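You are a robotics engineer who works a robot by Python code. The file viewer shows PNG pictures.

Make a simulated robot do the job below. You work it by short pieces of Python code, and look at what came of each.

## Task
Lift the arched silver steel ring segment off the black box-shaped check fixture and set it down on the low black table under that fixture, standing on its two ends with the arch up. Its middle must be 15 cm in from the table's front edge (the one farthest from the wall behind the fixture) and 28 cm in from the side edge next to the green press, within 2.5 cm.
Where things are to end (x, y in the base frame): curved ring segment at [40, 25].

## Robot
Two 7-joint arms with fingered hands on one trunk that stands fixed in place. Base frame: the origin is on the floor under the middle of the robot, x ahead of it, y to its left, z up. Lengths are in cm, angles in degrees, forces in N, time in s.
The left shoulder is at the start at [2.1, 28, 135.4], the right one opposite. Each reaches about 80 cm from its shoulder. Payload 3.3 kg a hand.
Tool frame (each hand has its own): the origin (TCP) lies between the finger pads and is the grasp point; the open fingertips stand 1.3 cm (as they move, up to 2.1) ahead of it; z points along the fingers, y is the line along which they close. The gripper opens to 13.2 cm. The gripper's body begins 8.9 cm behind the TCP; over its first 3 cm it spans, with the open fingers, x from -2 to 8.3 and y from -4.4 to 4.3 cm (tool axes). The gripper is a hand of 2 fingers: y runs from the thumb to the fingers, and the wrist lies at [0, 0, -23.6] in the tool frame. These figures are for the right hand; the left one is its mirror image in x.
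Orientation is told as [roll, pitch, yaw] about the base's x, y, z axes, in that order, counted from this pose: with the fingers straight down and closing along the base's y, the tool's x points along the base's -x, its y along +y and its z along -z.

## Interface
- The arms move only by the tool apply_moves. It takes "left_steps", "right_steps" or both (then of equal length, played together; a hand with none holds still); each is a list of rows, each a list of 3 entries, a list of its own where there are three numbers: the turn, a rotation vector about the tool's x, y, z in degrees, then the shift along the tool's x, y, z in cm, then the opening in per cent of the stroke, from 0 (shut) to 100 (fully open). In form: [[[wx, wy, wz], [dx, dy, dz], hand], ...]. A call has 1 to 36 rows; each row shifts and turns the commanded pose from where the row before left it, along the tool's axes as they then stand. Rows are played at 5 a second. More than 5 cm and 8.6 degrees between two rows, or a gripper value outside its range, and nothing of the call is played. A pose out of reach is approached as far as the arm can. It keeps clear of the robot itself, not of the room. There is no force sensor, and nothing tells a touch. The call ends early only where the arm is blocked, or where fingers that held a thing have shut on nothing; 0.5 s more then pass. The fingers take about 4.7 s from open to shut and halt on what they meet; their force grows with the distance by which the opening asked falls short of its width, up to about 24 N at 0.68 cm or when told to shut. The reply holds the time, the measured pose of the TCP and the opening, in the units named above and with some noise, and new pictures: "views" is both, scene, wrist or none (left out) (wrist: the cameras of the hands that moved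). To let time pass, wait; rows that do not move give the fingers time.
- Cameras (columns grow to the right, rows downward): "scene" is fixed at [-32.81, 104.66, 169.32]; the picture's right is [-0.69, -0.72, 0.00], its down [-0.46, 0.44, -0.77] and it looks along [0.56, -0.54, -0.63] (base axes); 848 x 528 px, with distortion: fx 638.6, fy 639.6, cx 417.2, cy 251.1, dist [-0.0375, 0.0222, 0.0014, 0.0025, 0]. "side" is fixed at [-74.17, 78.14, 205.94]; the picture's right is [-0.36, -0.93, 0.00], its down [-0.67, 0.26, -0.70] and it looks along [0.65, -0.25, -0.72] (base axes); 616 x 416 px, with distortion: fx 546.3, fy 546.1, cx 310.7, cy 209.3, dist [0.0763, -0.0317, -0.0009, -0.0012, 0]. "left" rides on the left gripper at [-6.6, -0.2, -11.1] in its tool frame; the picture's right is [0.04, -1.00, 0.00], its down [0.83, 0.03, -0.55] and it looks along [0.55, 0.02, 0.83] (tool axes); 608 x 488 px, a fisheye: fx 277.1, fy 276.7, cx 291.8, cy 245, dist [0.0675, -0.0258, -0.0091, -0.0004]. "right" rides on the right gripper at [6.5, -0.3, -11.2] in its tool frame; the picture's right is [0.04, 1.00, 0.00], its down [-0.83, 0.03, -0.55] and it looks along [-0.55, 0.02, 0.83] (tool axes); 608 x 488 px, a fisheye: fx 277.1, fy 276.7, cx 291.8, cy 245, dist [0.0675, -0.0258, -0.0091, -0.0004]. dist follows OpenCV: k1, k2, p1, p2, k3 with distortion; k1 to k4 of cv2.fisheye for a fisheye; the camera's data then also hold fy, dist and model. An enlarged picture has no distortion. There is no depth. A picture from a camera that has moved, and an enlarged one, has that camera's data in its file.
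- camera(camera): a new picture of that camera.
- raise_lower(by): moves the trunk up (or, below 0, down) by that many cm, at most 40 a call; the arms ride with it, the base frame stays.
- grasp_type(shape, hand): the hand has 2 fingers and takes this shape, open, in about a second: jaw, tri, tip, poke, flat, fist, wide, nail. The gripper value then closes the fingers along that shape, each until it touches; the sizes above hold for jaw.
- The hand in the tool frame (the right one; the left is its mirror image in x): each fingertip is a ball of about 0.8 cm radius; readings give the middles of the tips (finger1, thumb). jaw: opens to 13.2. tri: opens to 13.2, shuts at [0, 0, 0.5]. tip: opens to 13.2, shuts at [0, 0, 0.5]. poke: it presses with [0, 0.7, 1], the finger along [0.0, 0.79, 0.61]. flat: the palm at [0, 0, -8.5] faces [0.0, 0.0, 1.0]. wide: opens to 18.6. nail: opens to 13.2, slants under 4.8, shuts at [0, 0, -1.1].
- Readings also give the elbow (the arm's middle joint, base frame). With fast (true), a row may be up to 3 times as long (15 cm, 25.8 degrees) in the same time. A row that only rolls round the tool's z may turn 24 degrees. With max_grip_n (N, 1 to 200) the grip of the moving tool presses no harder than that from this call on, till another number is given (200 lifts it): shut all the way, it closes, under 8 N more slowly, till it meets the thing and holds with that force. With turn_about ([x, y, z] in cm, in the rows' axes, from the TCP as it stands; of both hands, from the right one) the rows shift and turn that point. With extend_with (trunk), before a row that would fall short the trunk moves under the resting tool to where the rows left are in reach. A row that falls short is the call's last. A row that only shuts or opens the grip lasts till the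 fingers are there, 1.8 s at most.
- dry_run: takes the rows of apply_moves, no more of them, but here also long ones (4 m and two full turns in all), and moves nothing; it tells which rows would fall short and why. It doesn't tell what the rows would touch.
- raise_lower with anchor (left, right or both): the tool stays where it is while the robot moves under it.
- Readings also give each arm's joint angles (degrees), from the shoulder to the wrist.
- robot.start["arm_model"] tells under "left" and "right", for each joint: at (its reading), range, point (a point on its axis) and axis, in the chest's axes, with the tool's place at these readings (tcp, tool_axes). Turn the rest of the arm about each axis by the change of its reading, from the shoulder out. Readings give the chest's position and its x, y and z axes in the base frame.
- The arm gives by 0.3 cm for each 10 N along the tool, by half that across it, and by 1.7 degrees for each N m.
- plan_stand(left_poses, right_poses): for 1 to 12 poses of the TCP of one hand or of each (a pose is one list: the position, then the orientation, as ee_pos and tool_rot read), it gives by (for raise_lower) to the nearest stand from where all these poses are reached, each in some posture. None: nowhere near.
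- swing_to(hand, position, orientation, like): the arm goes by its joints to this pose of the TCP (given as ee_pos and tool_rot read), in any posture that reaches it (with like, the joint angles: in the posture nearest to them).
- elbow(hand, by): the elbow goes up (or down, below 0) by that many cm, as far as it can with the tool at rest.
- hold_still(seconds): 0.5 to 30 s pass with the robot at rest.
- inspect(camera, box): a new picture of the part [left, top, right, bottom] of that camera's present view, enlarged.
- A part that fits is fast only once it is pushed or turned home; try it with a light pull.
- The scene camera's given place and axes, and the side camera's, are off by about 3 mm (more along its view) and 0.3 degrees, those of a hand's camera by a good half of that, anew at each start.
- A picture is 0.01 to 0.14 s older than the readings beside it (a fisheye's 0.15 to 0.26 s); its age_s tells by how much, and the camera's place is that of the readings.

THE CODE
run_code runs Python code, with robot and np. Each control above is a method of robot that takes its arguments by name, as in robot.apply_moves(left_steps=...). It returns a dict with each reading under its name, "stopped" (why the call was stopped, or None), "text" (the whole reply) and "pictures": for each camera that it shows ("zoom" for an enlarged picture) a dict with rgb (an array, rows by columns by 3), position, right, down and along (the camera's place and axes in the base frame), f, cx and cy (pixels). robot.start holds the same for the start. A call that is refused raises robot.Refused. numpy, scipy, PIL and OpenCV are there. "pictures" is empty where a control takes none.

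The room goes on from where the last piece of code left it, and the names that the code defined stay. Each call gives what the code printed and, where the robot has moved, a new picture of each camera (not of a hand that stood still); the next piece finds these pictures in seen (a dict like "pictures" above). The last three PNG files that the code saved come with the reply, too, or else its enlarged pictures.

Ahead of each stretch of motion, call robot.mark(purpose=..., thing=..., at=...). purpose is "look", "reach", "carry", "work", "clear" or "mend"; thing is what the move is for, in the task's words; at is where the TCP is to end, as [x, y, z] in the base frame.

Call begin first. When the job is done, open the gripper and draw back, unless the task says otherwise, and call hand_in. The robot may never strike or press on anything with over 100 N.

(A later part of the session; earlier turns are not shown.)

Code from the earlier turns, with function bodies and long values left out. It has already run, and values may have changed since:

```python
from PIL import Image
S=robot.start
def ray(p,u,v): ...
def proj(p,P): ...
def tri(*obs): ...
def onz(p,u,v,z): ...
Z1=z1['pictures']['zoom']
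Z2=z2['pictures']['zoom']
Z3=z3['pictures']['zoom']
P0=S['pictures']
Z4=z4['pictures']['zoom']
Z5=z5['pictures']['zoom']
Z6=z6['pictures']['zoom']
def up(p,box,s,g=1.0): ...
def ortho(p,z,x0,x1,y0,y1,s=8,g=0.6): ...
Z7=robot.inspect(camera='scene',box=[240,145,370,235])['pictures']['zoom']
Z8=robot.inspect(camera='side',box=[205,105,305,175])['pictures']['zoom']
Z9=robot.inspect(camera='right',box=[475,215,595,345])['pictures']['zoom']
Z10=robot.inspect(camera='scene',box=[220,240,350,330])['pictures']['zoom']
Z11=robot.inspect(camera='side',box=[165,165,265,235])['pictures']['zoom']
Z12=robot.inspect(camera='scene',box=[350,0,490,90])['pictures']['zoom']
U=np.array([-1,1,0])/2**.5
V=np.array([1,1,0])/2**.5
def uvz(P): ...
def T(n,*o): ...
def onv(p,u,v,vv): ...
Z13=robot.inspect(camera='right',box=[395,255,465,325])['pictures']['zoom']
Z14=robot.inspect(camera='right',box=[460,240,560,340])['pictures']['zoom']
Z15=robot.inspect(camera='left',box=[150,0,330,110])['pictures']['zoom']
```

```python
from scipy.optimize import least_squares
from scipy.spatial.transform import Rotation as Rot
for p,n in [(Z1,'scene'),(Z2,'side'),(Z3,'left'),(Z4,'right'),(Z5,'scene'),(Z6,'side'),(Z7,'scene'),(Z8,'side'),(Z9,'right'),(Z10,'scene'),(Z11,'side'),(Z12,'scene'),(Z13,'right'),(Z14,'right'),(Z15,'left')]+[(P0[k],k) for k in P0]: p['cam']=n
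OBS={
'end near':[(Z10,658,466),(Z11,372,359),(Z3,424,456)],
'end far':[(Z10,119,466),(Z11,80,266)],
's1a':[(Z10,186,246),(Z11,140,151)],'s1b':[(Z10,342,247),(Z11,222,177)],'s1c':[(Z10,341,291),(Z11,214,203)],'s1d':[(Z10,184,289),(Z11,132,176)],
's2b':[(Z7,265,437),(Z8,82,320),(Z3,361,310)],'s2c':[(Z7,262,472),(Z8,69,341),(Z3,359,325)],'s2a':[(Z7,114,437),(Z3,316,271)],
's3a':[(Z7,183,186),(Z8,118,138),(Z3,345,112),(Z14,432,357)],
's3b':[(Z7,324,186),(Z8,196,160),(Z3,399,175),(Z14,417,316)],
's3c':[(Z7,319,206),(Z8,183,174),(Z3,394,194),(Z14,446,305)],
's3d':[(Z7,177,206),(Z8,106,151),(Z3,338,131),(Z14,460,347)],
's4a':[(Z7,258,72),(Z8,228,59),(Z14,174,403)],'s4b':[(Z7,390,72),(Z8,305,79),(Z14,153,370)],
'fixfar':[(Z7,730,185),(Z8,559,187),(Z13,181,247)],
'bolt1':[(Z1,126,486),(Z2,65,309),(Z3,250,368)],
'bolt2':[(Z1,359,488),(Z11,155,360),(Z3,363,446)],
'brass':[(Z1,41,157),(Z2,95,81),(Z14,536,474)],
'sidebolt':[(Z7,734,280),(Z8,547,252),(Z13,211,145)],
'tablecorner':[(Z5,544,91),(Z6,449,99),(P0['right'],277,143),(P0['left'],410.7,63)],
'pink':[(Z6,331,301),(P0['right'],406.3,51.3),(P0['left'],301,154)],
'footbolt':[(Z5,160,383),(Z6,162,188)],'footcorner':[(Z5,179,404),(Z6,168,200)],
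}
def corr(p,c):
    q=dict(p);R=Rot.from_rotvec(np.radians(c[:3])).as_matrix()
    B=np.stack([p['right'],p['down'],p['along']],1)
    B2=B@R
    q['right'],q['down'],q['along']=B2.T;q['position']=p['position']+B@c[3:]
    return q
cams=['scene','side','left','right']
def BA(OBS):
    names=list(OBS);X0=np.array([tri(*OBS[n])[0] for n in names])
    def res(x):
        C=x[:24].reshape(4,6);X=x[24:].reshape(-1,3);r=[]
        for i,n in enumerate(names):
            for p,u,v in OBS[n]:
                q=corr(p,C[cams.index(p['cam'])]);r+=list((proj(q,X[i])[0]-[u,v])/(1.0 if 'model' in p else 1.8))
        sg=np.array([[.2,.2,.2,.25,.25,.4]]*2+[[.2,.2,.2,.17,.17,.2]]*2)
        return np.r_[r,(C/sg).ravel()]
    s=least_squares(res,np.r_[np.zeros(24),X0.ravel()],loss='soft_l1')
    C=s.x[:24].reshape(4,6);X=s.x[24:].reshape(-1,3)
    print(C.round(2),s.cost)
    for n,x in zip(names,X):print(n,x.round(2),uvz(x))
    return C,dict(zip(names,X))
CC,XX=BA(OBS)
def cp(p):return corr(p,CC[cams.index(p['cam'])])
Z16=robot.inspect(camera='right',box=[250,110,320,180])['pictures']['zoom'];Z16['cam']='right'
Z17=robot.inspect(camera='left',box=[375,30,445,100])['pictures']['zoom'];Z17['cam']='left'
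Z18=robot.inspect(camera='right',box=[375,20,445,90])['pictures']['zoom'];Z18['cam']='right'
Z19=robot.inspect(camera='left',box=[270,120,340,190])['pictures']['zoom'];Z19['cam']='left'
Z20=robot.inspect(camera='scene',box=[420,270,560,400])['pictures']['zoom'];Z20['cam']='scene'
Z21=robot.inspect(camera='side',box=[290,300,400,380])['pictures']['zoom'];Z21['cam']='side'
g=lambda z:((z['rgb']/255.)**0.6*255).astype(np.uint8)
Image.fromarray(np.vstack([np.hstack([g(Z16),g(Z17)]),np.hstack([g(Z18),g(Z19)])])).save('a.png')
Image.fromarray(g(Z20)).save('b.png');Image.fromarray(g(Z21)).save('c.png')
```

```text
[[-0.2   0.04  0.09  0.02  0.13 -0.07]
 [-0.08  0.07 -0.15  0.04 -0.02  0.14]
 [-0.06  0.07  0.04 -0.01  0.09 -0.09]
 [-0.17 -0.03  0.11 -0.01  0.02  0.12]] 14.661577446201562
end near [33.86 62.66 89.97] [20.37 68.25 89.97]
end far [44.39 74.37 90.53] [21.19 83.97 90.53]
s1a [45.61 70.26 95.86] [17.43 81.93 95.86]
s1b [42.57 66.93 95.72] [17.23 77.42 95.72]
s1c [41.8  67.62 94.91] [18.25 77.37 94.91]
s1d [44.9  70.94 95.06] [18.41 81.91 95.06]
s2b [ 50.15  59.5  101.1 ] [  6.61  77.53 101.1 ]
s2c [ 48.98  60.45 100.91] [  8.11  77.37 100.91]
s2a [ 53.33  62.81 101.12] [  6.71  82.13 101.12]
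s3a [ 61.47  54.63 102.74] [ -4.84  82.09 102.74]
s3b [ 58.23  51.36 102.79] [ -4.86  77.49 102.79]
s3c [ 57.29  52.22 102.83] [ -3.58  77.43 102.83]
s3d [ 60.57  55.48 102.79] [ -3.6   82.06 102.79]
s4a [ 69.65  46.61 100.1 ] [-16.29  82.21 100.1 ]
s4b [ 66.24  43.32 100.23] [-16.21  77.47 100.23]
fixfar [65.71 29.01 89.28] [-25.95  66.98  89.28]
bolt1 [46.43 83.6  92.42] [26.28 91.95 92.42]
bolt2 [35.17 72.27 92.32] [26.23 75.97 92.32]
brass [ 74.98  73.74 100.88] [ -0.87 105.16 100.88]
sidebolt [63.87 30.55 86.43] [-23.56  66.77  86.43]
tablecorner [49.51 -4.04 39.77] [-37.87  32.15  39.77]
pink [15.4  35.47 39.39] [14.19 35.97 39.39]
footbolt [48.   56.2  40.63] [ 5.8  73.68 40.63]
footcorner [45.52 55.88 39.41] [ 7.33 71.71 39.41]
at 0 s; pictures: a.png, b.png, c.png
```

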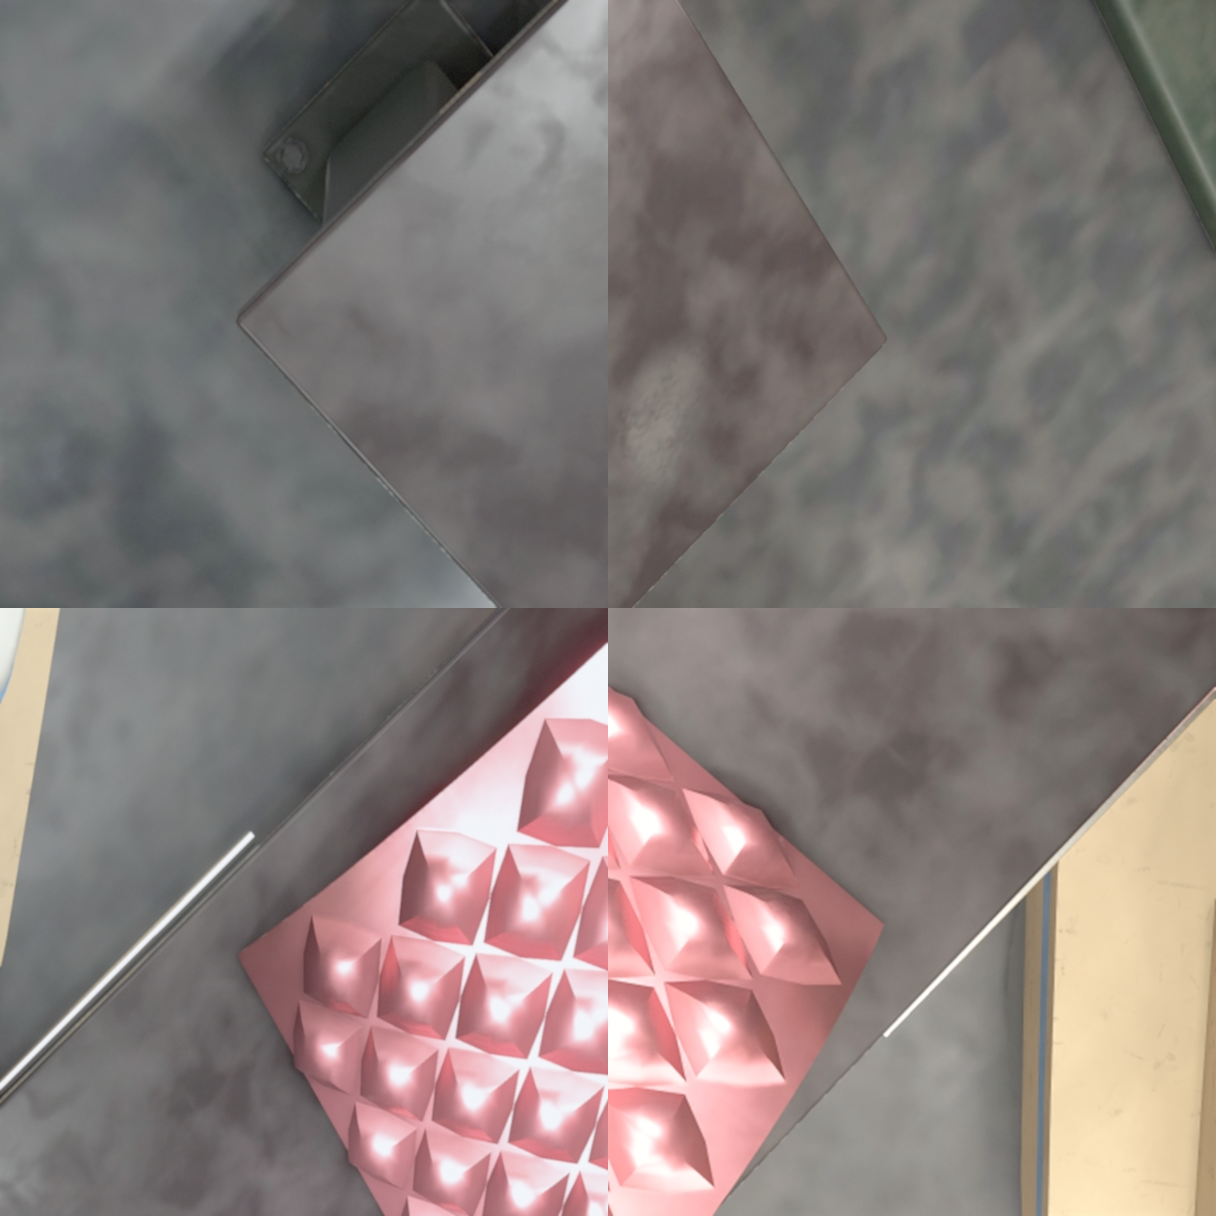

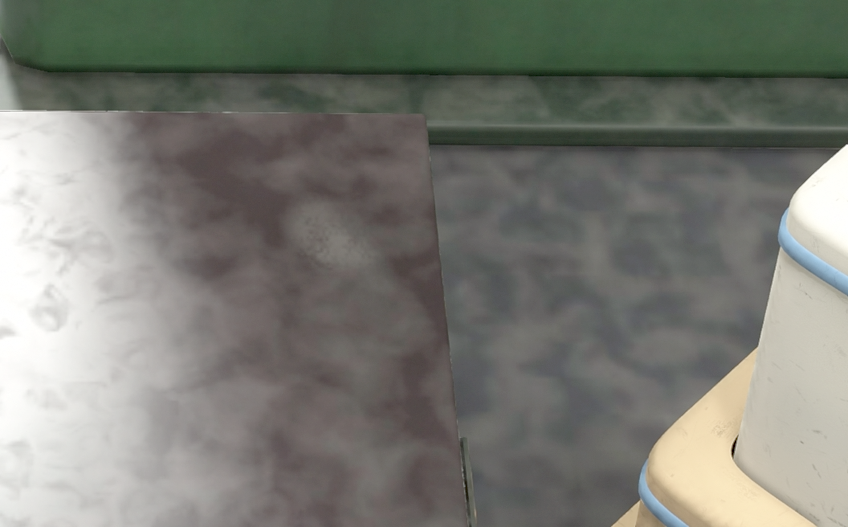

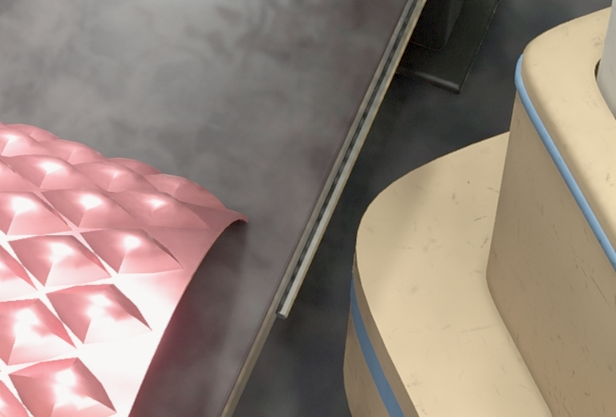

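```python
OBS['tablecorner']=[(Z20,425,114),(Z6,449,99),(Z16,239,322),(Z17,886-608,340)]
OBS['pink']=[(Z21,248,220),(Z18,239,957-608),(Z19,884-608,926-608)]
OBS['railend']=[(Z21,282,315),(Z18,252,835-608),(Z19,886-608,1034-608)]
CC,XX=BA(OBS)
zt=XX['tablecorner'][2]
for n,p,pts in [('scene side edge',Z20,[(0,111),(425,114)]),('scene front',Z20,[(440,264),(458,440)]),('right side',Z16,[(497,606)]),('right front',Z16,[(566,2)]),('right front',Z18,[(505,2),(2,496)]),('left',Z17,[(70,0),(28,606)]),('left',Z19,[(115,600),(270,435)])]:
    print(n,[uvz(onz(cp(p),u,v,zt)) for u,v in pts])
print('near edge lower')
pts=[onv(cp(Z8),*pt,68.1) for pt in [(538,178),(520,168),(490,163),(460,170),(420,192),(360,242),(320,290),(280,354),(250,416)]]+[onv(cp(Z11),*pt,68.1) for pt in [(516,3),(470,88),(430,184),(400,273),(375,355)]]
for p in pts:print(uvz(p))
print('far end', uvz(onv(cp(Z13),203,278,68.1)), uvz(onv(cp(Z13),195,303,68.1)))
print('near edge in right cam')
for pt in [(110,245),(200,225),(300,197),(400,156),(500,95),(600,5)]:print(uvz(onv(cp(Z14),*pt,68.1)))
print('near edge in left cam')
for pt in [(470,5),(400,110),(330,227),(260,360),(210,470),(168,600)]:print(uvz(onv(cp(Z15),*pt,68.1)))
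print('far edge')
for vv in (83.5,84):
  print(vv)
  for p,pt in [(Z14,(250,399)),(Z14,(300,392)),(Z14,(360,380)),(Z14,(520,324)),(Z14,(600,280)),(Z3,(353,5)),(Z3,(331,70)),(Z3,(308,170)),(Z3,(301,240)),(Z8,(160,82)),(Z8,(110,117)),(Z8,(50,182)),(Z8,(0,247)),(Z11,(165,15)),(Z11,(128,105))]:print(p['cam'],uvz(onv(cp(p),*pt,vv)))
```

```text
[[-0.34 -0.02  0.16 -0.02  0.07 -0.09]
 [-0.13  0.02 -0.07 -0.02  0.01  0.26]
 [ 0.15  0.04 -0.02 -0.08  0.09  0.08]
 [ 0.03 -0.05  0.05 -0.13  0.11  0.01]] 15.452328264047356
end near [33.97 62.81 89.72] [20.39 68.44 89.72]
end far [44.5  74.55 90.34] [21.25 84.18 90.34]
s1a [45.7  70.43 95.69] [17.49 82.12 95.69]
s1b [42.64 67.1  95.54] [17.3  77.6  95.54]
s1c [41.88 67.79 94.74] [18.33 77.55 94.74]
s1d [44.99 71.11 94.89] [18.47 82.09 94.89]
s2b [ 50.21  59.66 100.92] [  6.68  77.69 100.92]
s2c [ 49.04  60.61 100.73] [  8.18  77.53 100.73]
s2a [ 53.39  62.98 100.96] [  6.78  82.29 100.96]
s3a [ 61.55  54.79 102.55] [ -4.78  82.26 102.55]
s3b [ 58.29  51.52 102.6 ] [ -4.79  77.65 102.6 ]
s3c [ 57.34  52.38 102.64] [ -3.51  77.59 102.64]
s3d [ 60.64  55.64 102.6 ] [ -3.53  82.23 102.6 ]
s4a [69.76 46.75 99.85] [-16.27  82.39  99.85]
s4b [66.35 43.46 99.99] [-16.18  77.65  99.99]
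fixfar [65.88 29.11 88.92] [-26.    67.17  88.92]
bolt1 [46.51 83.79 92.27] [26.36 92.14 92.27]
bolt2 [35.24 72.46 92.16] [26.31 76.16 92.16]
brass [ 75.07  73.91 100.68] [ -0.82 105.34 100.68]
sidebolt [64.02 30.66 86.06] [-23.59  66.95  86.06]
tablecorner [50.03 -4.5  38.6 ] [-38.56  32.2   38.6 ]
pink [15.27 35.26 38.66] [14.14 35.73 38.66]
footbolt [48.13 56.47 40.25] [ 5.9  73.96 40.25]
footcorner [45.64 56.16 39.03] [ 7.44 71.98 39.03]
railend [ 9.38 35.21 36.13] [18.26 31.53 36.13]
scene side edge [array([-38.46,  63.07,  38.6 ]), array([-38.66,  32.19,  38.6 ])]
scene front [array([-23.96,  32.19,  38.6 ]), array([-8.8 , 32.15, 38.6 ])]
right side [array([-38.66,  48.97,  38.6 ])]
right front [array([-20.75,  32.26,  38.6 ])]
right front [array([31.68, 32.26, 38.6 ]), array([-0.71, 32.12, 38.6 ])]
left [array([-38.59,  54.82,  38.6 ]), array([-18.44,  32.06,  38.6 ])]
left [array([29.52, 32.01, 38.6 ]), array([18.31, 32.1 , 38.6 ])]
near edge lower
[-24.98  68.1   90.04]
[-22.73  68.1   92.35]
[-19.09  68.1   95.28]
[-15.55  68.1   97.32]
[-10.98  68.1   99.13]
[ -4.4   68.1  100.69]
[-1.0000e-01  6.8100e+01  1.0083e+02]
[  4.2   68.1  100.05]
[ 7.48 68.1  98.67]
[ 4.37 68.1  99.78]
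[ 9.3  68.1  98.26]
[13.73 68.1  95.7 ]
[17.22 68.1  92.83]
[20.22 68.1  89.97]
far end [-26.03  68.1   89.55] [-26.61  68.1   90.25]
near edge in right cam
[-14.17  68.1   97.93]
[-10.28  68.1   99.16]
[ -6.21  68.1  100.11]
[ -2.05  68.1  100.35]
[ 2.56 68.1  99.67]
[ 8.14 68.1  97.7 ]
near edge in left cam
[-13.94  68.1   98.82]
[-9.65 68.1  99.97]
[ -4.82  68.1  100.46]
[ 1.21 68.1  99.9 ]
[ 7.23 68.1  98.22]
[17.28 68.1  92.2 ]
far edge
83.5
right [-12.75  83.5  100.63]
right [-10.5   83.5  101.26]
right [ -7.82  83.5  101.79]
right [ -0.44  83.5  101.97]
right [  3.58  83.5  101.33]
left [ -9.77  83.5  102.23]
left [ -5.98  83.5  102.72]
left [  0.27  83.5  102.66]
left [  5.32  83.5  101.69]
side [-11.16  83.5  101.42]
side [ -6.21  83.5  102.53]
side [ -0.25  83.5  102.55]
side [  4.67  83.5  101.99]
side [11.99 83.5  99.59]
side [16.04 83.5  97.01]
84
right [-12.69  84.   100.39]
right [-10.42  84.   101.02]
right [ -7.72  84.   101.55]
right [ -0.28  84.   101.73]
right [  3.76  84.   101.1 ]
left [ -9.9   84.   101.52]
left [ -6.04  84.   102.02]
left [  0.34  84.   101.95]
left [  5.48  84.   100.97]
side [-11.9   84.   100.77]
side [ -6.91  84.   101.89]
side [ -0.92  84.   101.91]
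side [  4.03  84.   101.35]
side [11.4  84.   98.93]
side [15.47 84.   96.33]
at 0 s; pictures: none, as the robot has not moved
```

```python
def TC(n,*o):return T(n,*[(cp(p),u,v) for p,u,v in o])
TC('plat ulo',(Z7,352,159),(Z8,221,144),(Z14,368,322))
TC('plat uhi',(Z7,327,240),(Z8,181,199),(Z14,487,282))
TC('ramp ulo',(Z7,470,205),(Z8,300,200),(Z14,315,258))
TC('ramp uhi',(Z7,462,300),(Z8,247,250),(Z14,437,213))
TC('post top',(P0['right'],82,58),(P0['left'],541,176))
print('press base',[uvz(onz(cp(P0['right']),u,v,2)) for u,v in [(160,118),(278,228)]])
def Rtool(rpy):
    return Rot.from_euler('xyz',rpy,degrees=True).as_matrix()@np.diag([-1,1,-1.])
def rpy_of(R):
    return Rot.from_matrix(R@np.diag([-1,1,-1.])).as_euler('xyz',degrees=True)
def W(u,v,z):return U*u+V*v+np.array([0,0,z])
def Rg(pitch,sign,yaw=0):
    z=V*np.cos(np.radians(pitch))+np.array([0,0,np.sin(np.radians(pitch))]);x=U*sign;y=np.cross(z,x)
    return Rot.from_euler('z',yaw,degrees=True).as_matrix()@np.stack([x,y,z],1)
AM=S['arm_model']['left']
def fk(q,AM=AM):
    R=np.eye(3);t=np.zeros(3);pts=[]
    for i in range(7):
        a=np.array(AM['axis'][i]);p=np.array(AM['point'][i]);pts.append(R@p+t)
        Ri=Rot.from_rotvec(a/np.linalg.norm(a)*np.radians(q[i]-AM['at'][i])).as_matrix()
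        t=R@(p-Ri@p)+t;R=R@Ri
    return R@np.array(AM['tcp'])+t,R@np.array(AM['tool_axes']).T,np.array(pts)
rng=np.array(AM['range'])
def ik(P,R,cz,q0,w=0.002):
    c=np.array([0.47,0.31,cz])
    def r(q):
        p,Rq,_=fk(q);return np.r_[p+c-P,Rot.from_matrix(Rq@R.T).as_rotvec()*30,(q-q0)*w]
    s=least_squares(r,np.clip(q0,rng[:,0]+.1,rng[:,1]-.1),bounds=(rng[:,0],rng[:,1]))
    return s.x,np.linalg.norm(s.fun[:6]),fk(s.x)[2]+c
for sign in (1,-1):
  for pitch in (0,10):
    R=Rg(pitch,sign);o=list(rpy_of(R))
    pk=list(W(-2.8,75.6,102))+o;pl=list(W(-11,46.6,51))+o
    print(sign,pitch,np.round(o,1))
    print(' pick',robot.plan_stand(left_poses=[pk])['text'])
    print(' place',robot.plan_stand(left_poses=[pl])['text'])
```

```text
plat ulo [ 59.25  49.82 102.38] [ -6.67  77.12 102.38] [0.05, 0.09, 0.1]
plat uhi [ 55.6   53.17 102.6 ] [ -1.72  76.91 102.6 ] [0.12, 0.17, 0.09]
ramp ulo [ 56.53  46.89 100.32] [ -6.82  73.13 100.32] [0.34, 0.34, 0.04]
ramp uhi [ 52.7   50.54 100.6 ] [ -1.53  73.   100.6 ] [0.22, 0.06, 0.16]
post top [ 15.57 -63.24  54.61] [-55.73 -33.71  54.61] [0.45, 0.45]
press base [array([-75.39, -12.93,   2.  ]), array([-76.52,  69.69,   2.  ])]
1 0 [ 90.   0. -45.]
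 pick by: -10.0
 place by: None
1 10 [100.   0. -45.]
 pick by: -20.0
 place by: None
-1 0 [-90.   0. 135.]
 pick by: -10.0
 place by: None
-1 10 [-100.    0.  135.]
 pick by: -20.0
 place by: None
at 0 s; pictures: scene, side
```

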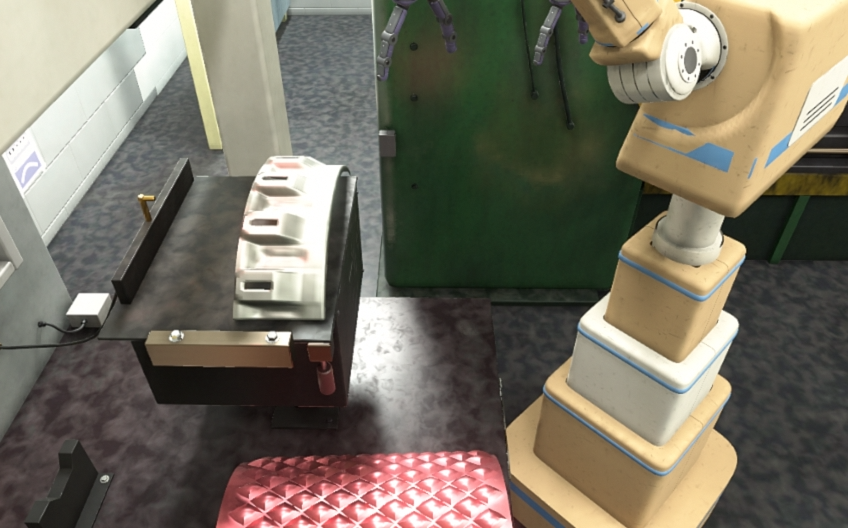

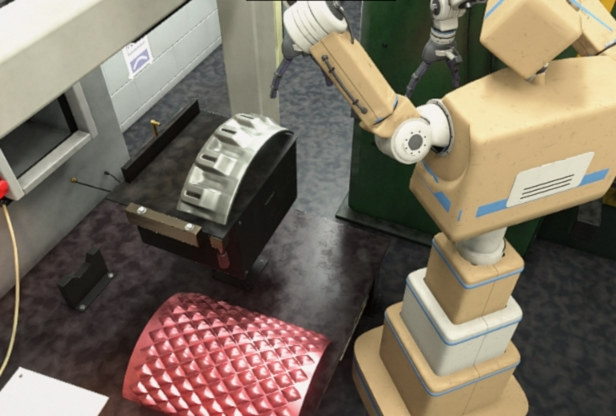

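```python
import time
t0=time.time()
for sign in (1,-1):
  for pitch in (0,-15,-30,-45,-90):
    out=[]
    for yaw in (0,-15,-30):
        R=Rg(pitch,sign,yaw);o=list(rpy_of(R))
        pl=list(W(-11,46.6,51))+o
        out.append(robot.plan_stand(left_poses=[pl])['text'])
    print(sign,pitch,out,round(time.time()-t0))
rs=np.random.RandomState(0)
for sign in (1,-1):
  for cz in (72,80,88):
    sols=[]
    for k in range(8):
        q,e,pts=ik(W(-11,46.6,51),Rg(0,sign),cz,rs.uniform(rng[:,0],rng[:,1]))
        if e<0.3:print(sign,cz,q.round(),pts[3].round(),pts[5].round())
```

```text
1 0 ['by: None', 'by: None', 'by: -40.0'] 0
1 -15 ['by: None', 'by: -50.0', 'by: -40.0'] 1
1 -30 ['by: -40.0', 'by: -40.0', 'by: -40.0'] 1
1 -45 ['by: -40.0', 'by: -30.0', 'by: -30.0'] 1
1 -90 ['by: -40.0', 'by: -40.0', 'by: -40.0'] 2
-1 0 ['by: None', 'by: None', 'by: None'] 2
-1 -15 ['by: None', 'by: -50.0', 'by: -40.0'] 2
-1 -30 ['by: -40.0', 'by: -40.0', 'by: -40.0'] 3
-1 -45 ['by: -40.0', 'by: -30.0', 'by: -30.0'] 3
-1 -90 ['by: -40.0', 'by: -40.0', 'by: -40.0'] 3
1 72 [  0. -20. -44. 104.  84.  12. -29.] [ 4. 16. 45.] [24.  8. 51.]
1 80 [ -1. -19. -39.  85.  84.  14.  -8.] [ 4. 17. 53.] [24.  8. 51.]
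1 88 [  4. -23. -30.  55.  84.  20.  16.] [ 6. 15. 62.] [24.  9. 51.]
1 88 [  4. -23. -30.  55.  84.  20.  16.] [ 6. 15. 62.] [24.  9. 51.]
-1 72 [ -3. -23. -40. 105.  78.  15. 149.] [ 3. 15. 46.] [24.  8. 51.]
-1 72 [ -3. -23. -40. 105.  78.  15. 149.] [ 3. 15. 46.] [24.  8. 51.]
-1 72 [ -3. -23. -40. 105.  78.  15. 149.] [ 3. 15. 46.] [24.  8. 51.]
-1 88 [   4.  -23.  -30.   55.   84.   20. -164.] [ 6. 15. 62.] [24.  9. 51.]
-1 88 [   4.  -23.  -30.   55.   84.   20. -164.] [ 6. 15. 62.] [24.  9. 51.]
-1 88 [   4.  -23.  -30.   55.   84.   20. -164.] [ 6. 15. 62.] [24.  9. 51.]
at 0 s; pictures: scene, side
```

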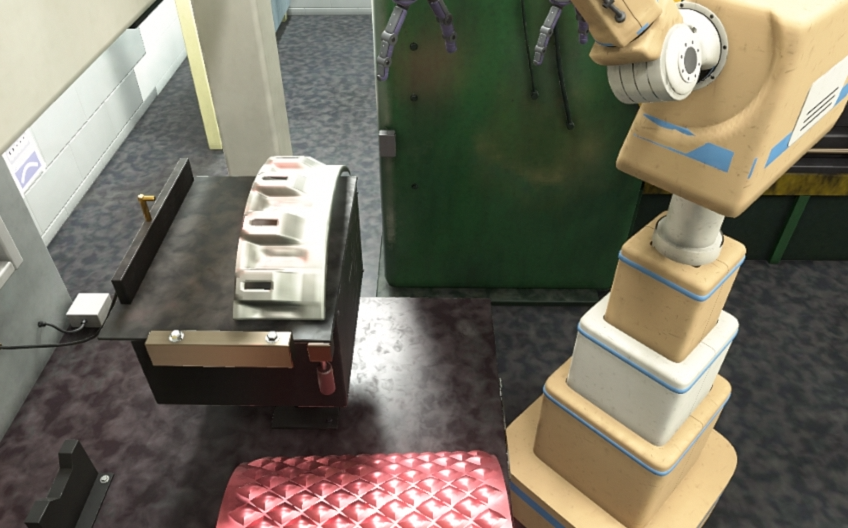

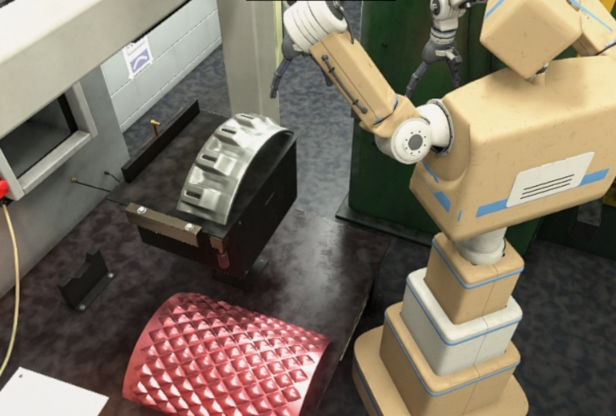

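```python
yaws=(-10,-15,-20,-25,-30,-35,-40)
print(yaws)
for z in (50,51.5):
 for pitch in (8,4,0,-4,-8,-12):
    out=[]
    for yaw in yaws:
        R=Rg(pitch,1,yaw);o=list(rpy_of(R))
        out.append(robot.plan_stand(left_poses=[list(W(-11,47,z))+o])['text'][4:])
    print(z,pitch,out)
for yaw in (-20,-30):
  for cz in (75,85,90,95):
    for q0 in ([0,0,0,50,0,0,0],[-30,0,-40,90,70,0,0],[30,0,40,50,40,60,60]):
        q,e,pts=ik(W(-11,47,50.5),Rg(0,1,yaw),cz,np.array(q0,float))
        print(yaw,cz,round(e,2),q.round(),pts[3].round(),pts[4].round(),pts[5].round())
Z22=robot.inspect(camera='side',box=[330,220,580,416])['pictures']['zoom'];Z22['cam']='side'
Z23=robot.inspect(camera='scene',box=[480,200,800,528])['pictures']['zoom'];Z23['cam']='scene'
Z24=robot.inspect(camera='left',box=[310,105,500,295])['pictures']['zoom'];Z24['cam']='left'
```

```text
(-10, -15, -20, -25, -30, -35, -40)
50 8 ['None', '-40.0', 'None', 'None', 'None', 'None', '-50.0']
50 4 ['None', 'None', 'None', 'None', 'None', '-40.0', '-50.0']
50 0 ['None', 'None', 'None', 'None', '-40.0', '-40.0', '-50.0']
50 -4 ['None', 'None', 'None', 'None', '-50.0', '-50.0', '-40.0']
50 -8 ['None', 'None', 'None', '-40.0', '-40.0', '-40.0', '-40.0']
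50 -12 ['None', '-40.0', '-40.0', '-40.0', '-40.0', '-40.0', '-40.0']
51.5 8 ['None', 'None', 'None', 'None', 'None', '-40.0', '-50.0']
51.5 4 ['None', 'None', 'None', 'None', '-40.0', '-40.0', '-50.0']
51.5 0 ['None', 'None', 'None', 'None', '-50.0', '-50.0', '-50.0']
51.5 -4 ['None', 'None', 'None', 'None', '-40.0', '-40.0', '-40.0']
51.5 -8 ['None', 'None', 'None', 'None', '-40.0', '-40.0', '-40.0']
51.5 -12 ['None', 'None', '-50.0', '-40.0', '-40.0', '-40.0', '-40.0']
-20 75 0.0 [-25. -23. -20. 120.  31.   6. -30.] [-7. 16. 50.] [13. 13. 51.] [20. 15. 51.]
-20 75 0.0 [-12.  -2. -43. 118.  66.   0. -22.] [-2. 25. 46.] [13. 12. 51.] [20. 15. 51.]
-20 75 0.0 [-22. -16. -27. 119.  41.   5. -28.] [-6. 19. 49.] [13. 13. 51.] [20. 15. 51.]
-20 85 0.0 [-22. -23.  -9.  98.  25.  22. -17.] [-5. 16. 59.] [13. 13. 53.] [20. 15. 51.]
-20 85 0.0 [-11.  -1. -41.  92.  66.   9.   1.] [-1. 26. 56.] [13. 12. 52.] [20. 15. 51.]
-20 85 0.0 [-19. -14. -21.  96.  41.  18. -10.] [-5. 20. 58.] [13. 13. 53.] [20. 15. 51.]
-20 90 0.0 [-18. -23.  -4.  84.  23.  30. -12.] [-3. 17. 64.] [14. 14. 54.] [20. 15. 51.]
-20 90 0.0 [ -9.  -5. -37.  76.  65.  16.  12.] [ 0. 24. 61.] [14. 12. 52.] [20. 15. 51.]
-20 90 0.0 [-15. -14. -18.  81.  42.  26.  -1.] [-3. 20. 62.] [14. 13. 54.] [20. 15. 51.]
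-20 95 0.0 [-11. -23.   3.  67.  22.  41.  -8.] [-0. 17. 68.] [14. 14. 55.] [20. 15. 51.]
-20 95 0.0 [ -5. -12. -26.  55.  60.  30.  21.] [ 2. 21. 67.] [15. 12. 54.] [20. 15. 51.]
-20 95 0.0 [ -8. -16. -14.  61.  46.  36.  10.] [ 1. 19. 67.] [15. 12. 55.] [20. 15. 51.]
-30 75 0.0 [-29. -19. -12. 125.  16.  -2. -24.] [-9. 18. 50.] [11. 17. 50.] [18. 19. 51.]
-30 75 0.0 [-14.   9. -43. 124.  59.  -7. -17.] [-3. 31. 46.] [11. 17. 50.] [18. 19. 51.]
-30 75 0.0 [-25.  -8. -23. 125.  31.  -3. -21.] [-8. 23. 48.] [11. 17. 50.] [18. 19. 51.]
-30 85 0.0 [-25. -15.  -8. 103.  15.  15. -14.] [-7. 20. 59.] [11. 18. 52.] [18. 19. 51.]
-30 85 0.0 [-14.   9. -42.  99.  58.   6.   4.] [-3. 31. 56.] [11. 17. 51.] [18. 19. 51.]
-30 85 0.0 [-23.  -5. -21. 102.  33.  13.  -6.] [-7. 25. 57.] [11. 18. 52.] [18. 19. 51.]
-30 90 0.0 [-22. -15.  -5.  89.  15.  25. -10.] [-6. 20. 63.] [12. 18. 53.] [18. 19. 51.]
-30 90 0.0 [-12.   5. -40.  83.  57.  13.  14.] [-2. 29. 61.] [12. 17. 52.] [18. 19. 51.]
-30 90 0.0 [-19.  -5. -19.  88.  34.  21.   1.] [-5. 24. 62.] [12. 18. 53.] [18. 19. 51.]
-30 95 0.0 [-16. -15.  -1.  73.  14.  35.  -6.] [-3. 21. 67.] [12. 18. 55.] [18. 19. 51.]
-30 95 0.0 [ -8.  -1. -34.  64.  55.  24.  22.] [ 0. 26. 66.] [12. 17. 53.] [18. 19. 51.]
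-30 95 0.0 [-13.  -7. -18.  70.  37.  31.   9.] [-2. 24. 66.] [12. 17. 54.] [18. 19. 51.]
at 0 s; pictures: scene, side, 147_zoom.png, 148_zoom.png, 149_zoom.png
```

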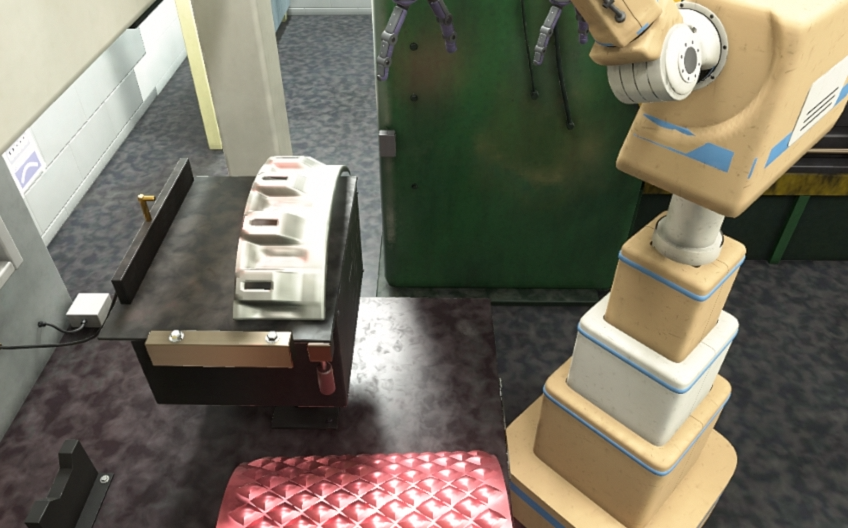

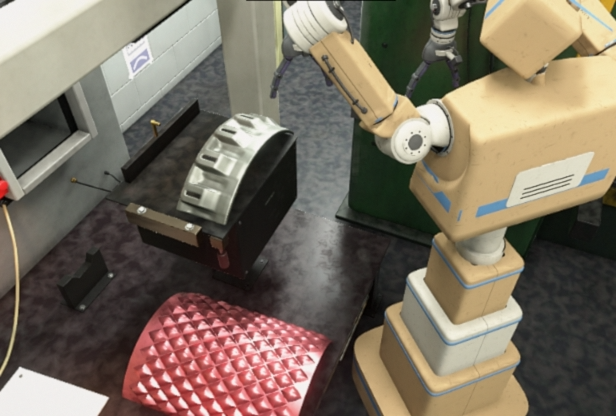

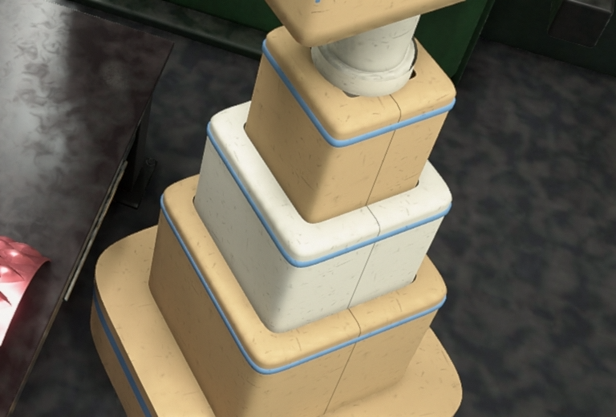

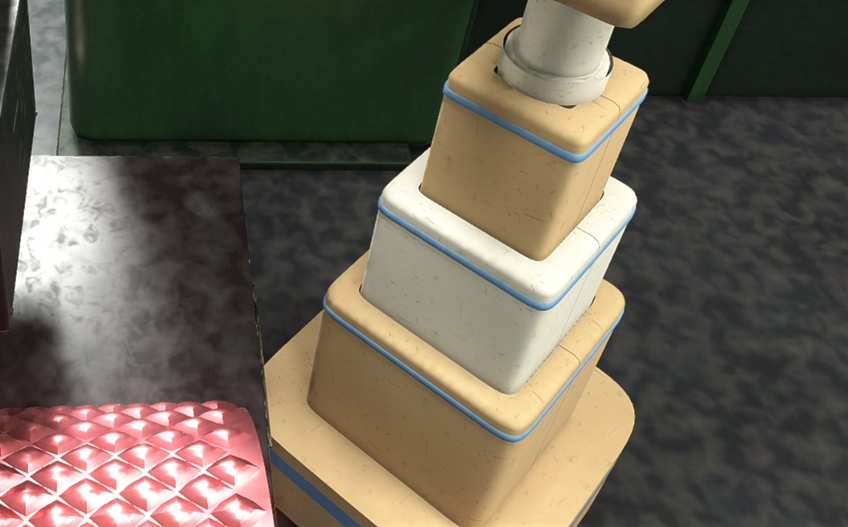

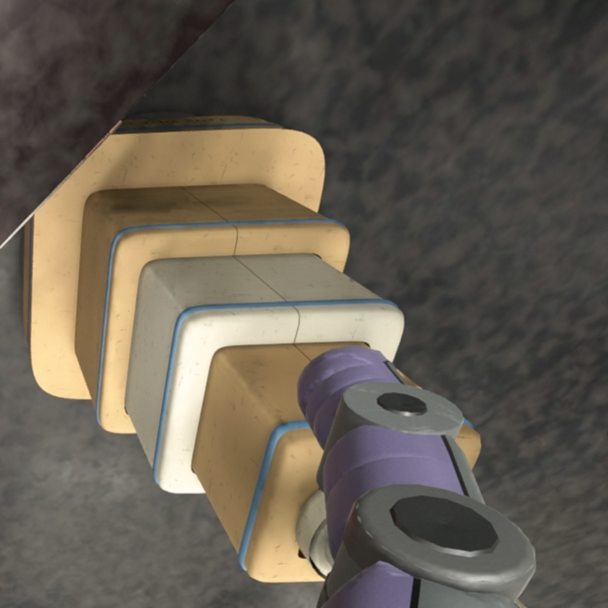

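```python
def onx(p,u,v,x):
    o,d=ray(p,u,v);return o+d*(x-o[0])/d[0]
Pt=np.array(S['left_ee_pos'])
for n,pt in dict(tip=(212,447),dip=(216,360),pip=(247,223),base=(326,32),ttip=(603,285),tdip=(597,210),tpip=(568,108)).items():
    X=onx(cp(Z12),*pt,Pt[0])-Pt;print(n,round(X[1],2),round(-X[2],2))
for yaw in (-20,-25):
  for pitch in (0,-4):
    R=Rg(pitch,1,yaw);G=W(-2.9,75.5,101.4);o=list(rpy_of(R))
    print(yaw,pitch,robot.plan_stand(left_poses=[list(G)+o,list(G-R[:,2]*13)+o,list(G+[0,0,5])+o])['text'])
R=Rg(-2,1,-23)
for cz in (135.4,130,125):
    for q0 in ([10,15,-20,60,40,20,10],[30,20,0,50,20,30,0]):
        for P in (G-R[:,2]*13,G):
            q,e,pts=ik(P,R,cz,np.array(q0,float));print(cz,round(e,2),q.round(),pts[3].round(),pts[4].round())
print('place scan')
for (u,v) in [(-11,46),(-11,46.7),(-11,47.5),(-11.5,47),(-10.5,46.5)]:
  for pitch in (-2,-6):
    print(u,v,pitch,[robot.plan_stand(left_poses=[list(W(u,v,50.3))+list(rpy_of(Rg(pitch,1,yaw)))])['text'][4:] for yaw in (-24,-27,-30,-33,-36)])
```

```text
tip 7.42 0.76
dip 7.17 -1.53
pip 5.97 -4.78
base 3.15 -8.86
ttip -7.27 0.58
tdip -6.93 -1.65
tpip -5.66 -4.78
-20 0 by: -10.0
-20 -4 by: -10.0
-25 0 by: -10.0
-25 -4 by: -10.0
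135.4 0.0 [-18.  24. -12. 101.  38.  -4.  22.] [ -4.  39. 109.] [ 15.  35. 102.]
135.4 0.0 [ 7. 23. -9. 73. 26. -1. 28.] [  8.  39. 109.] [ 27.  40. 102.]
135.4 0.0 [-19.  11.   5. 102.  20.  -1.  13.] [ -4.  34. 108.] [ 15.  35. 103.]
135.4 0.0 [ 7. 14.  7. 74. 13.  2. 15.] [  8.  36. 108.] [ 27.  40. 103.]
130 0.0 [-20.  27. -10. 114.  38. -14.  18.] [ -4.  41. 105.] [ 15.  36. 101.]
130 0.0 [  5.  27.  -8.  86.  24. -12.  26.] [  7.  41. 104.] [ 27.  40. 101.]
130 0.0 [-20.  12.   6. 114.  20. -12.  11.] [ -5.  35. 103.] [ 15.  35. 102.]
130 0.0 [ 5. 16.  7. 87. 12. -9. 14.] [  7.  37. 103.] [ 27.  40. 101.]
125 0.0 [-20.  29.  -7. 124.  38. -24.  14.] [ -4.  42. 100.] [ 15.  36. 100.]
125 0.0 [  5.  30.  -5.  96.  23. -22.  24.] [  7.  42. 100.] [ 27.  41. 100.]
125 0.0 [-20.  14.   7. 124.  20. -22.   9.] [-5. 36. 98.] [ 15.  36. 100.]
125 0.0 [  5.  18.   9.  96.  11. -20.  14.] [ 7. 37. 98.] [ 27.  40. 100.]
place scan
-11 46 -2 ['None', 'None', 'None', '-50.0', '-50.0']
-11 46 -6 ['None', 'None', 'None', '-40.0', '-40.0']
-11 46.7 -2 ['None', 'None', '-50.0', '-50.0', '-50.0']
-11 46.7 -6 ['None', 'None', '-40.0', '-40.0', '-40.0']
-11 47.5 -2 ['None', 'None', '-50.0', '-50.0', '-50.0']
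-11 47.5 -6 ['None', '-50.0', '-40.0', '-40.0', '-40.0']
-11.5 47 -2 ['None', 'None', '-50.0', '-50.0', '-50.0']
-11.5 47 -6 ['None', 'None', '-40.0', '-40.0', '-40.0']
-10.5 46.5 -2 ['None', 'None', '-40.0', '-50.0', '-50.0']
-10.5 46.5 -6 ['None', 'None', '-40.0', '-40.0', '-40.0']
at 0 s; pictures: scene, side
```

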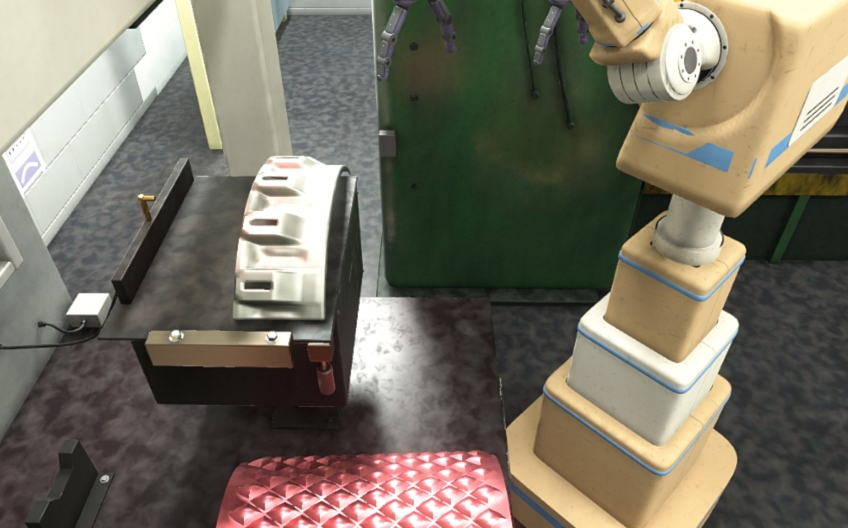

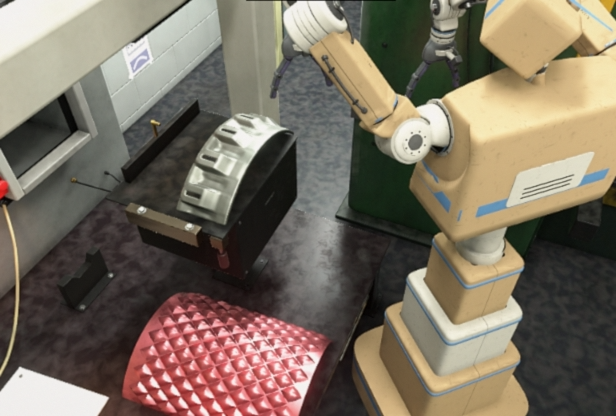

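```python
from scipy.spatial.transform import Slerp
def rows_from(P,R,poses):
    rows=[]
    for P2,R2,g in poses:
        rows.append([list(map(float,Rot.from_matrix(R.T@R2).as_rotvec(degrees=True))),list(map(float,R.T@(P2-P))),float(g)]);P,R=P2,R2
    return rows
def seg(P,R,g,P2,R2,g2,n,ease=True):
    sl=Slerp([0,1],Rot.from_matrix([R,R2]));out=[]
    for i in range(1,n+1):
        s=i/n
        if ease:s=s*s*(3-2*s)
        out.append((P+(P2-P)*s,sl(s).as_matrix(),g+(g2-g)*i/n))
    return out
Pc=np.array(S['left_ee_pos']);Rc=Rtool(S['left_tool_rot'])
RG=Rg(0,1,-22);G=W(-2.8,75.05,101.2);PRE=G-RG[:,2]*13
print(PRE,uvz(PRE),rpy_of(RG),np.degrees(Rot.from_matrix(Rc.T@RG).magnitude()))
rows=rows_from(Pc,Rc,seg(Pc,Rc,100,PRE,RG,60,26))
print(robot.dry_run(left_steps=rows)['text'])
q0=np.array(AM['at']);q1,e,_=ik(PRE,RG,135.4,np.array([-18,24,-12,101,38,-4,22.]))
for s in np.linspace(0,1,11):
    p,R,pts=fk(q0+(q1-q0)*s);c=np.array([.47,.31,135.4]);print(round(s,1),(p+c).round(),uvz(p+c).round(),R[:,2].round(2),(pts[3]+c).round())
q=q0.copy()
for P,R,g in seg(Pc,Rc,100,PRE,RG,60,20,False):
    q,e,pts=ik(P,R,135.4,q,0.01);print(round(e,2),q.round(),pts[3].round())
```

```text
[ 43.08169982  46.00896027 101.2       ] [  2.07  63.   101.2 ] [ 90.   0. -67.] 107.85747530143827
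left hand would fall short: row 13, 14, 15, 16, 17, 18, 19, 20, 21, 22, 23, 24 (row 13: joint 2, 5 at its end (1 is at the shoulder); short by 0.8 cm and 3.0 degrees; another posture of the arm reaches the last pose; with extend_with the robot looks for a place from which the rows are in reach)
left fingertips at the last pose, as now bent (base frame): [[43.3, 46.0, 108.8], [43.3, 46.1, 93.9]]
0.0 [ 35.  38. 130.] [  2.  52. 130.] [ 0.01  0.   -1.  ] [ 14.  43. 158.]
0.1 [ 39.  40. 127.] [  1.  56. 127.] [ 0.14 -0.19 -0.97] [ 12.  48. 154.]
0.2 [ 41.  42. 124.] [  0.  59. 124.] [ 0.29 -0.35 -0.89] [ 10.  52. 150.]
0.3 [ 44.  43. 121.] [ -1.  61. 121.] [ 0.45 -0.48 -0.75] [  8.  55. 144.]
0.4 [ 46.  44. 119.] [ -2.  63. 119.] [ 0.61 -0.54 -0.58] [  6.  57. 138.]
0.5 [ 48.  45. 117.] [ -2.  65. 117.] [ 0.76 -0.53 -0.38] [  4.  57. 132.]
0.6 [ 48.  46. 115.] [ -2.  67. 115.] [ 0.88 -0.44 -0.19] [  2.  56. 126.]
0.7 [ 49.  47. 112.] [ -1.  67. 112.] [ 0.96 -0.27 -0.04] [ -0.  53. 120.]
0.8 [ 48.  47. 109.] [ -0.  67. 109.] [ 1.   -0.06  0.05] [ -2.  49. 115.]
0.9 [ 46.  47. 105.] [  1.  66. 105.] [0.98 0.17 0.07] [ -3.  44. 111.]
1.0 [ 43.  46. 101.] [  2.  63. 101.] [ 0.92  0.39 -0.  ] [ -3.  38. 109.]
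0.01 [ -24.  145.   36.  100.  -77.   42. -138.] [ 14.  43. 157.]
0.01 [ -25.  144.   36.  106.  -75.   36. -134.] [ 14.  44. 157.]
0.0 [ -25.  143.   37.  112.  -73.   29. -132.] [ 14.  44. 157.]
0.0 [ -26.  143.   37.  117.  -72.   22. -129.] [ 15.  44. 156.]
0.0 [ -28.  144.   37.  122.  -71.   15. -126.] [ 15.  44. 156.]
0.0 [ -30.  145.   36.  126.  -70.    7. -123.] [ 16.  44. 156.]
0.0 [ -33.  146.   35.  130.  -70.   -1. -120.] [ 17.  43. 156.]
0.01 [ -38.  147.   37.  134.  -73.  -10. -116.] [ 19.  42. 154.]
0.01 [ -45.  147.   40.  136.  -80.  -18. -112.] [ 21.  42. 152.]
0.57 [ -51.  147.   40.  138.  -84.  -27. -109.] [ 23.  42. 150.]
1.69 [ -55.  147.   36.  138.  -84.  -37. -109.] [ 24.  43. 148.]
2.76 [ -59.  147.   33.  136.  -84.  -46. -109.] [ 25.  43. 147.]
3.74 [ -64.  147.   30.  133.  -84.  -55. -110.] [ 26.  43. 145.]
4.74 [ -66.  147.   27.  132.  -84.  -62. -111.] [ 26.  43. 144.]
4.14 [ -66.  136.    9.  133.  -20.  -89. -172.] [ 23.  48. 142.]
4.64 [ -66.  143.    3.  132.  -15.  -90. -172.] [ 24.  46. 143.]
6.14 [ -66.  146.    1.  130.  -14.  -90. -172.] [ 25.  44. 143.]
8.14 [ -66.  147.    1.  129.  -16.  -91. -172.] [ 25.  44. 143.]
10.4 [ -66.  147.    2.  129.  -20.  -91. -172.] [ 25.  44. 143.]
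12.79 [ -66.  147.    2.  128.  -23.  -92. -172.] [ 26.  44. 143.]
at 0 s; pictures: scene, side
```

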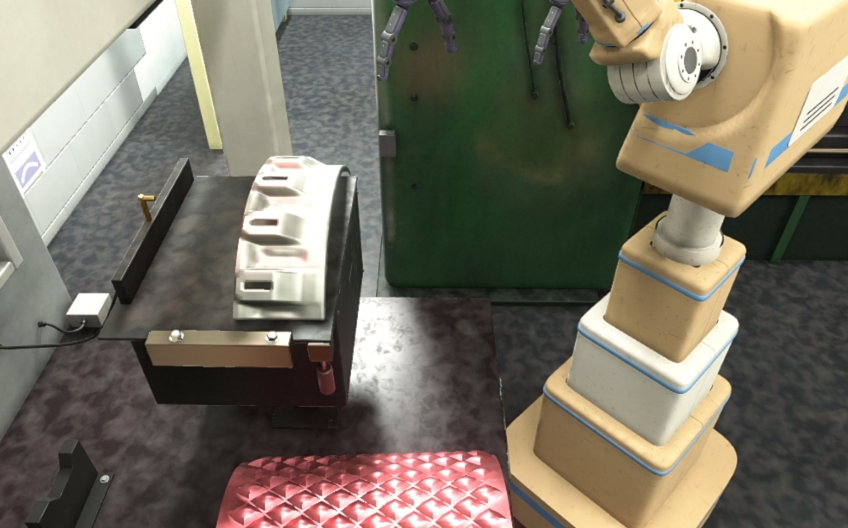

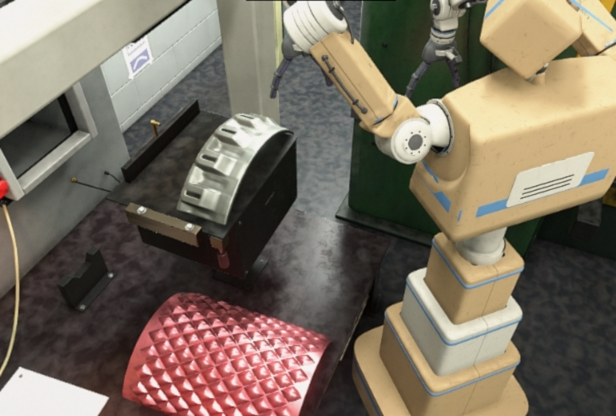

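```python
def segcloud():
    a=np.radians(np.linspace(-50.7,50.7,60));pts=[]
    for v in np.linspace(68.3,84.1,17):
        h=np.interp(v,[68,73,77,84],[0,0,1.9,1.5])
        for r in (30.2,30.8+h):
            pts+=[W(-2.8+r*np.sin(t),v,70+r*np.cos(t)) for t in a]
    return np.array(pts)
SC=segcloud()
from scipy.spatial import cKDTree
KT=cKDTree(SC)
hp=np.array([[0,7.45,.5],[0,-7.45,.5],[0,5.9,-4.8],[0,-5.9,-4.8],[-7,0,-11],[0,0,-9]])
c=np.array([.47,.31,135.4])
for back in (15,17,19):
    PRE=G-RG[:,2]*back
    q1,e,_=ik(PRE,RG,135.4,np.array([-22,24,-15,105,42,-4,22.]))
    dm=[]
    for s in np.linspace(0,1,41):
        p,R,pts=fk(q0+(q1-q0)*s);H=hp@R.T+p+c;dm.append((KT.query(H)[0].min().round(1),round(s,2),(H@V).max().round(1)))
    print(back,q1.round(),min(dm))
```

```text
15 [-20.  22. -15. 101.  44.   1.  21.] (np.float64(0.5), np.float64(0.88), np.float64(68.0))
17 [-23.  22. -16. 103.  45.   2.  20.] (np.float64(1.6), np.float64(0.85), np.float64(67.1))
19 [-27.  21. -17. 106.  47.   4.  19.] (np.float64(3.0), np.float64(0.82), np.float64(66.0))
at 0 s; pictures: none, as the robot has not moved
```

```python
for back,dz in ((17,4),(17,6),(18,5),(18,7),(19,4)):
    PRE=G-RG[:,2]*back+[0,0,dz]
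    q1,e,pp=ik(PRE,RG,135.4,np.array([-22,26,-15,110,42,-4,22.]))
    dm=[]
    for s in np.linspace(0,1,41):
        p,R,pts=fk(q0+(q1-q0)*s);H=hp@R.T+p+c;dm.append((KT.query(H)[0].min().round(1),round(s,2),(H@V).max().round(1)))
    print(back,dz,q1.round(),min(dm),pp[3].round(),pp[4].round())
```

```text
17 4 [-25.  24. -15. 113.  46.  -5.  16.] (np.float64(4.6), np.float64(0.88), np.float64(65.2)) [ -7.  39. 110.] [ 11.  33. 105.]
17 6 [-26.  25. -14. 118.  46.  -8.  14.] (np.float64(6.0), np.float64(0.9), np.float64(64.0)) [ -7.  40. 110.] [ 11.  33. 106.]
18 5 [-27.  24. -15. 117.  47.  -6.  14.] (np.float64(6.0), np.float64(0.88), np.float64(64.1)) [ -8.  39. 110.] [ 10.  32. 106.]
18 7 [-28.  25. -14. 122.  47.  -9.  12.] (np.float64(7.4), np.float64(0.9), np.float64(62.9)) [ -8.  40. 111.] [ 10.  32. 107.]
19 4 [-29.  23. -16. 116.  47.  -3.  14.] (np.float64(5.9), np.float64(0.88), np.float64(63.3)) [ -9.  39. 111.] [  9.  32. 105.]
at 0 s; pictures: none, as the robot has not moved
```

```python
PRE=G-RG[:,2]*17+[0,0,6]
robot.mark(purpose='reach',thing='arched silver steel ring segment',at=[float(x) for x in G])
r=robot.swing_to(hand='left',position=[float(x) for x in PRE],orientation=[float(x) for x in rpy_of(RG)],like=[-26,25,-14,118,46,-8,14])
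print(r['text'])
```

```text
time: 4.5
left_ee_pos: [39.36, 44.35, 107.22]
left_tool_rot: [90.0, -0.2, -67.2]
left_gripper_width: 13.19
left_shape: jaw
left_fingertips: [[0.06, 7.44, 0.46], [-0.01, -7.49, 0.53]]
left_joint angles: [-26.6, 24.2, -13.1, 119.4, 44.8, -8.0, 12.7]
left_elbow: [-7.69, 39.52, 110.09]
right_ee_pos: [34.48, 0.35, 120.29]
right_tool_rot: [-0.1, 0.3, 0.1]
right_gripper_width: 13.2
right_shape: jaw
right_fingertips: [[-0.08, 7.39, 0.54], [0.03, -7.4, 0.51]]
right_joint angles: [124.4, -12.3, -100.6, 76.1, -80.7, 36.7, 88.3]
right_elbow: [25.33, -19.2, 150.71]
trunk travel left (down, up): [-63.5, 12.6]
chest position: [0.31, 0.2, 135.43]
chest axes: [[1.0, 0.0, -0.0048], [0.0, 1.0, -0.0017], [0.0048, 0.0017, 1.0]]
at 4 s; pictures: scene, left, side
```

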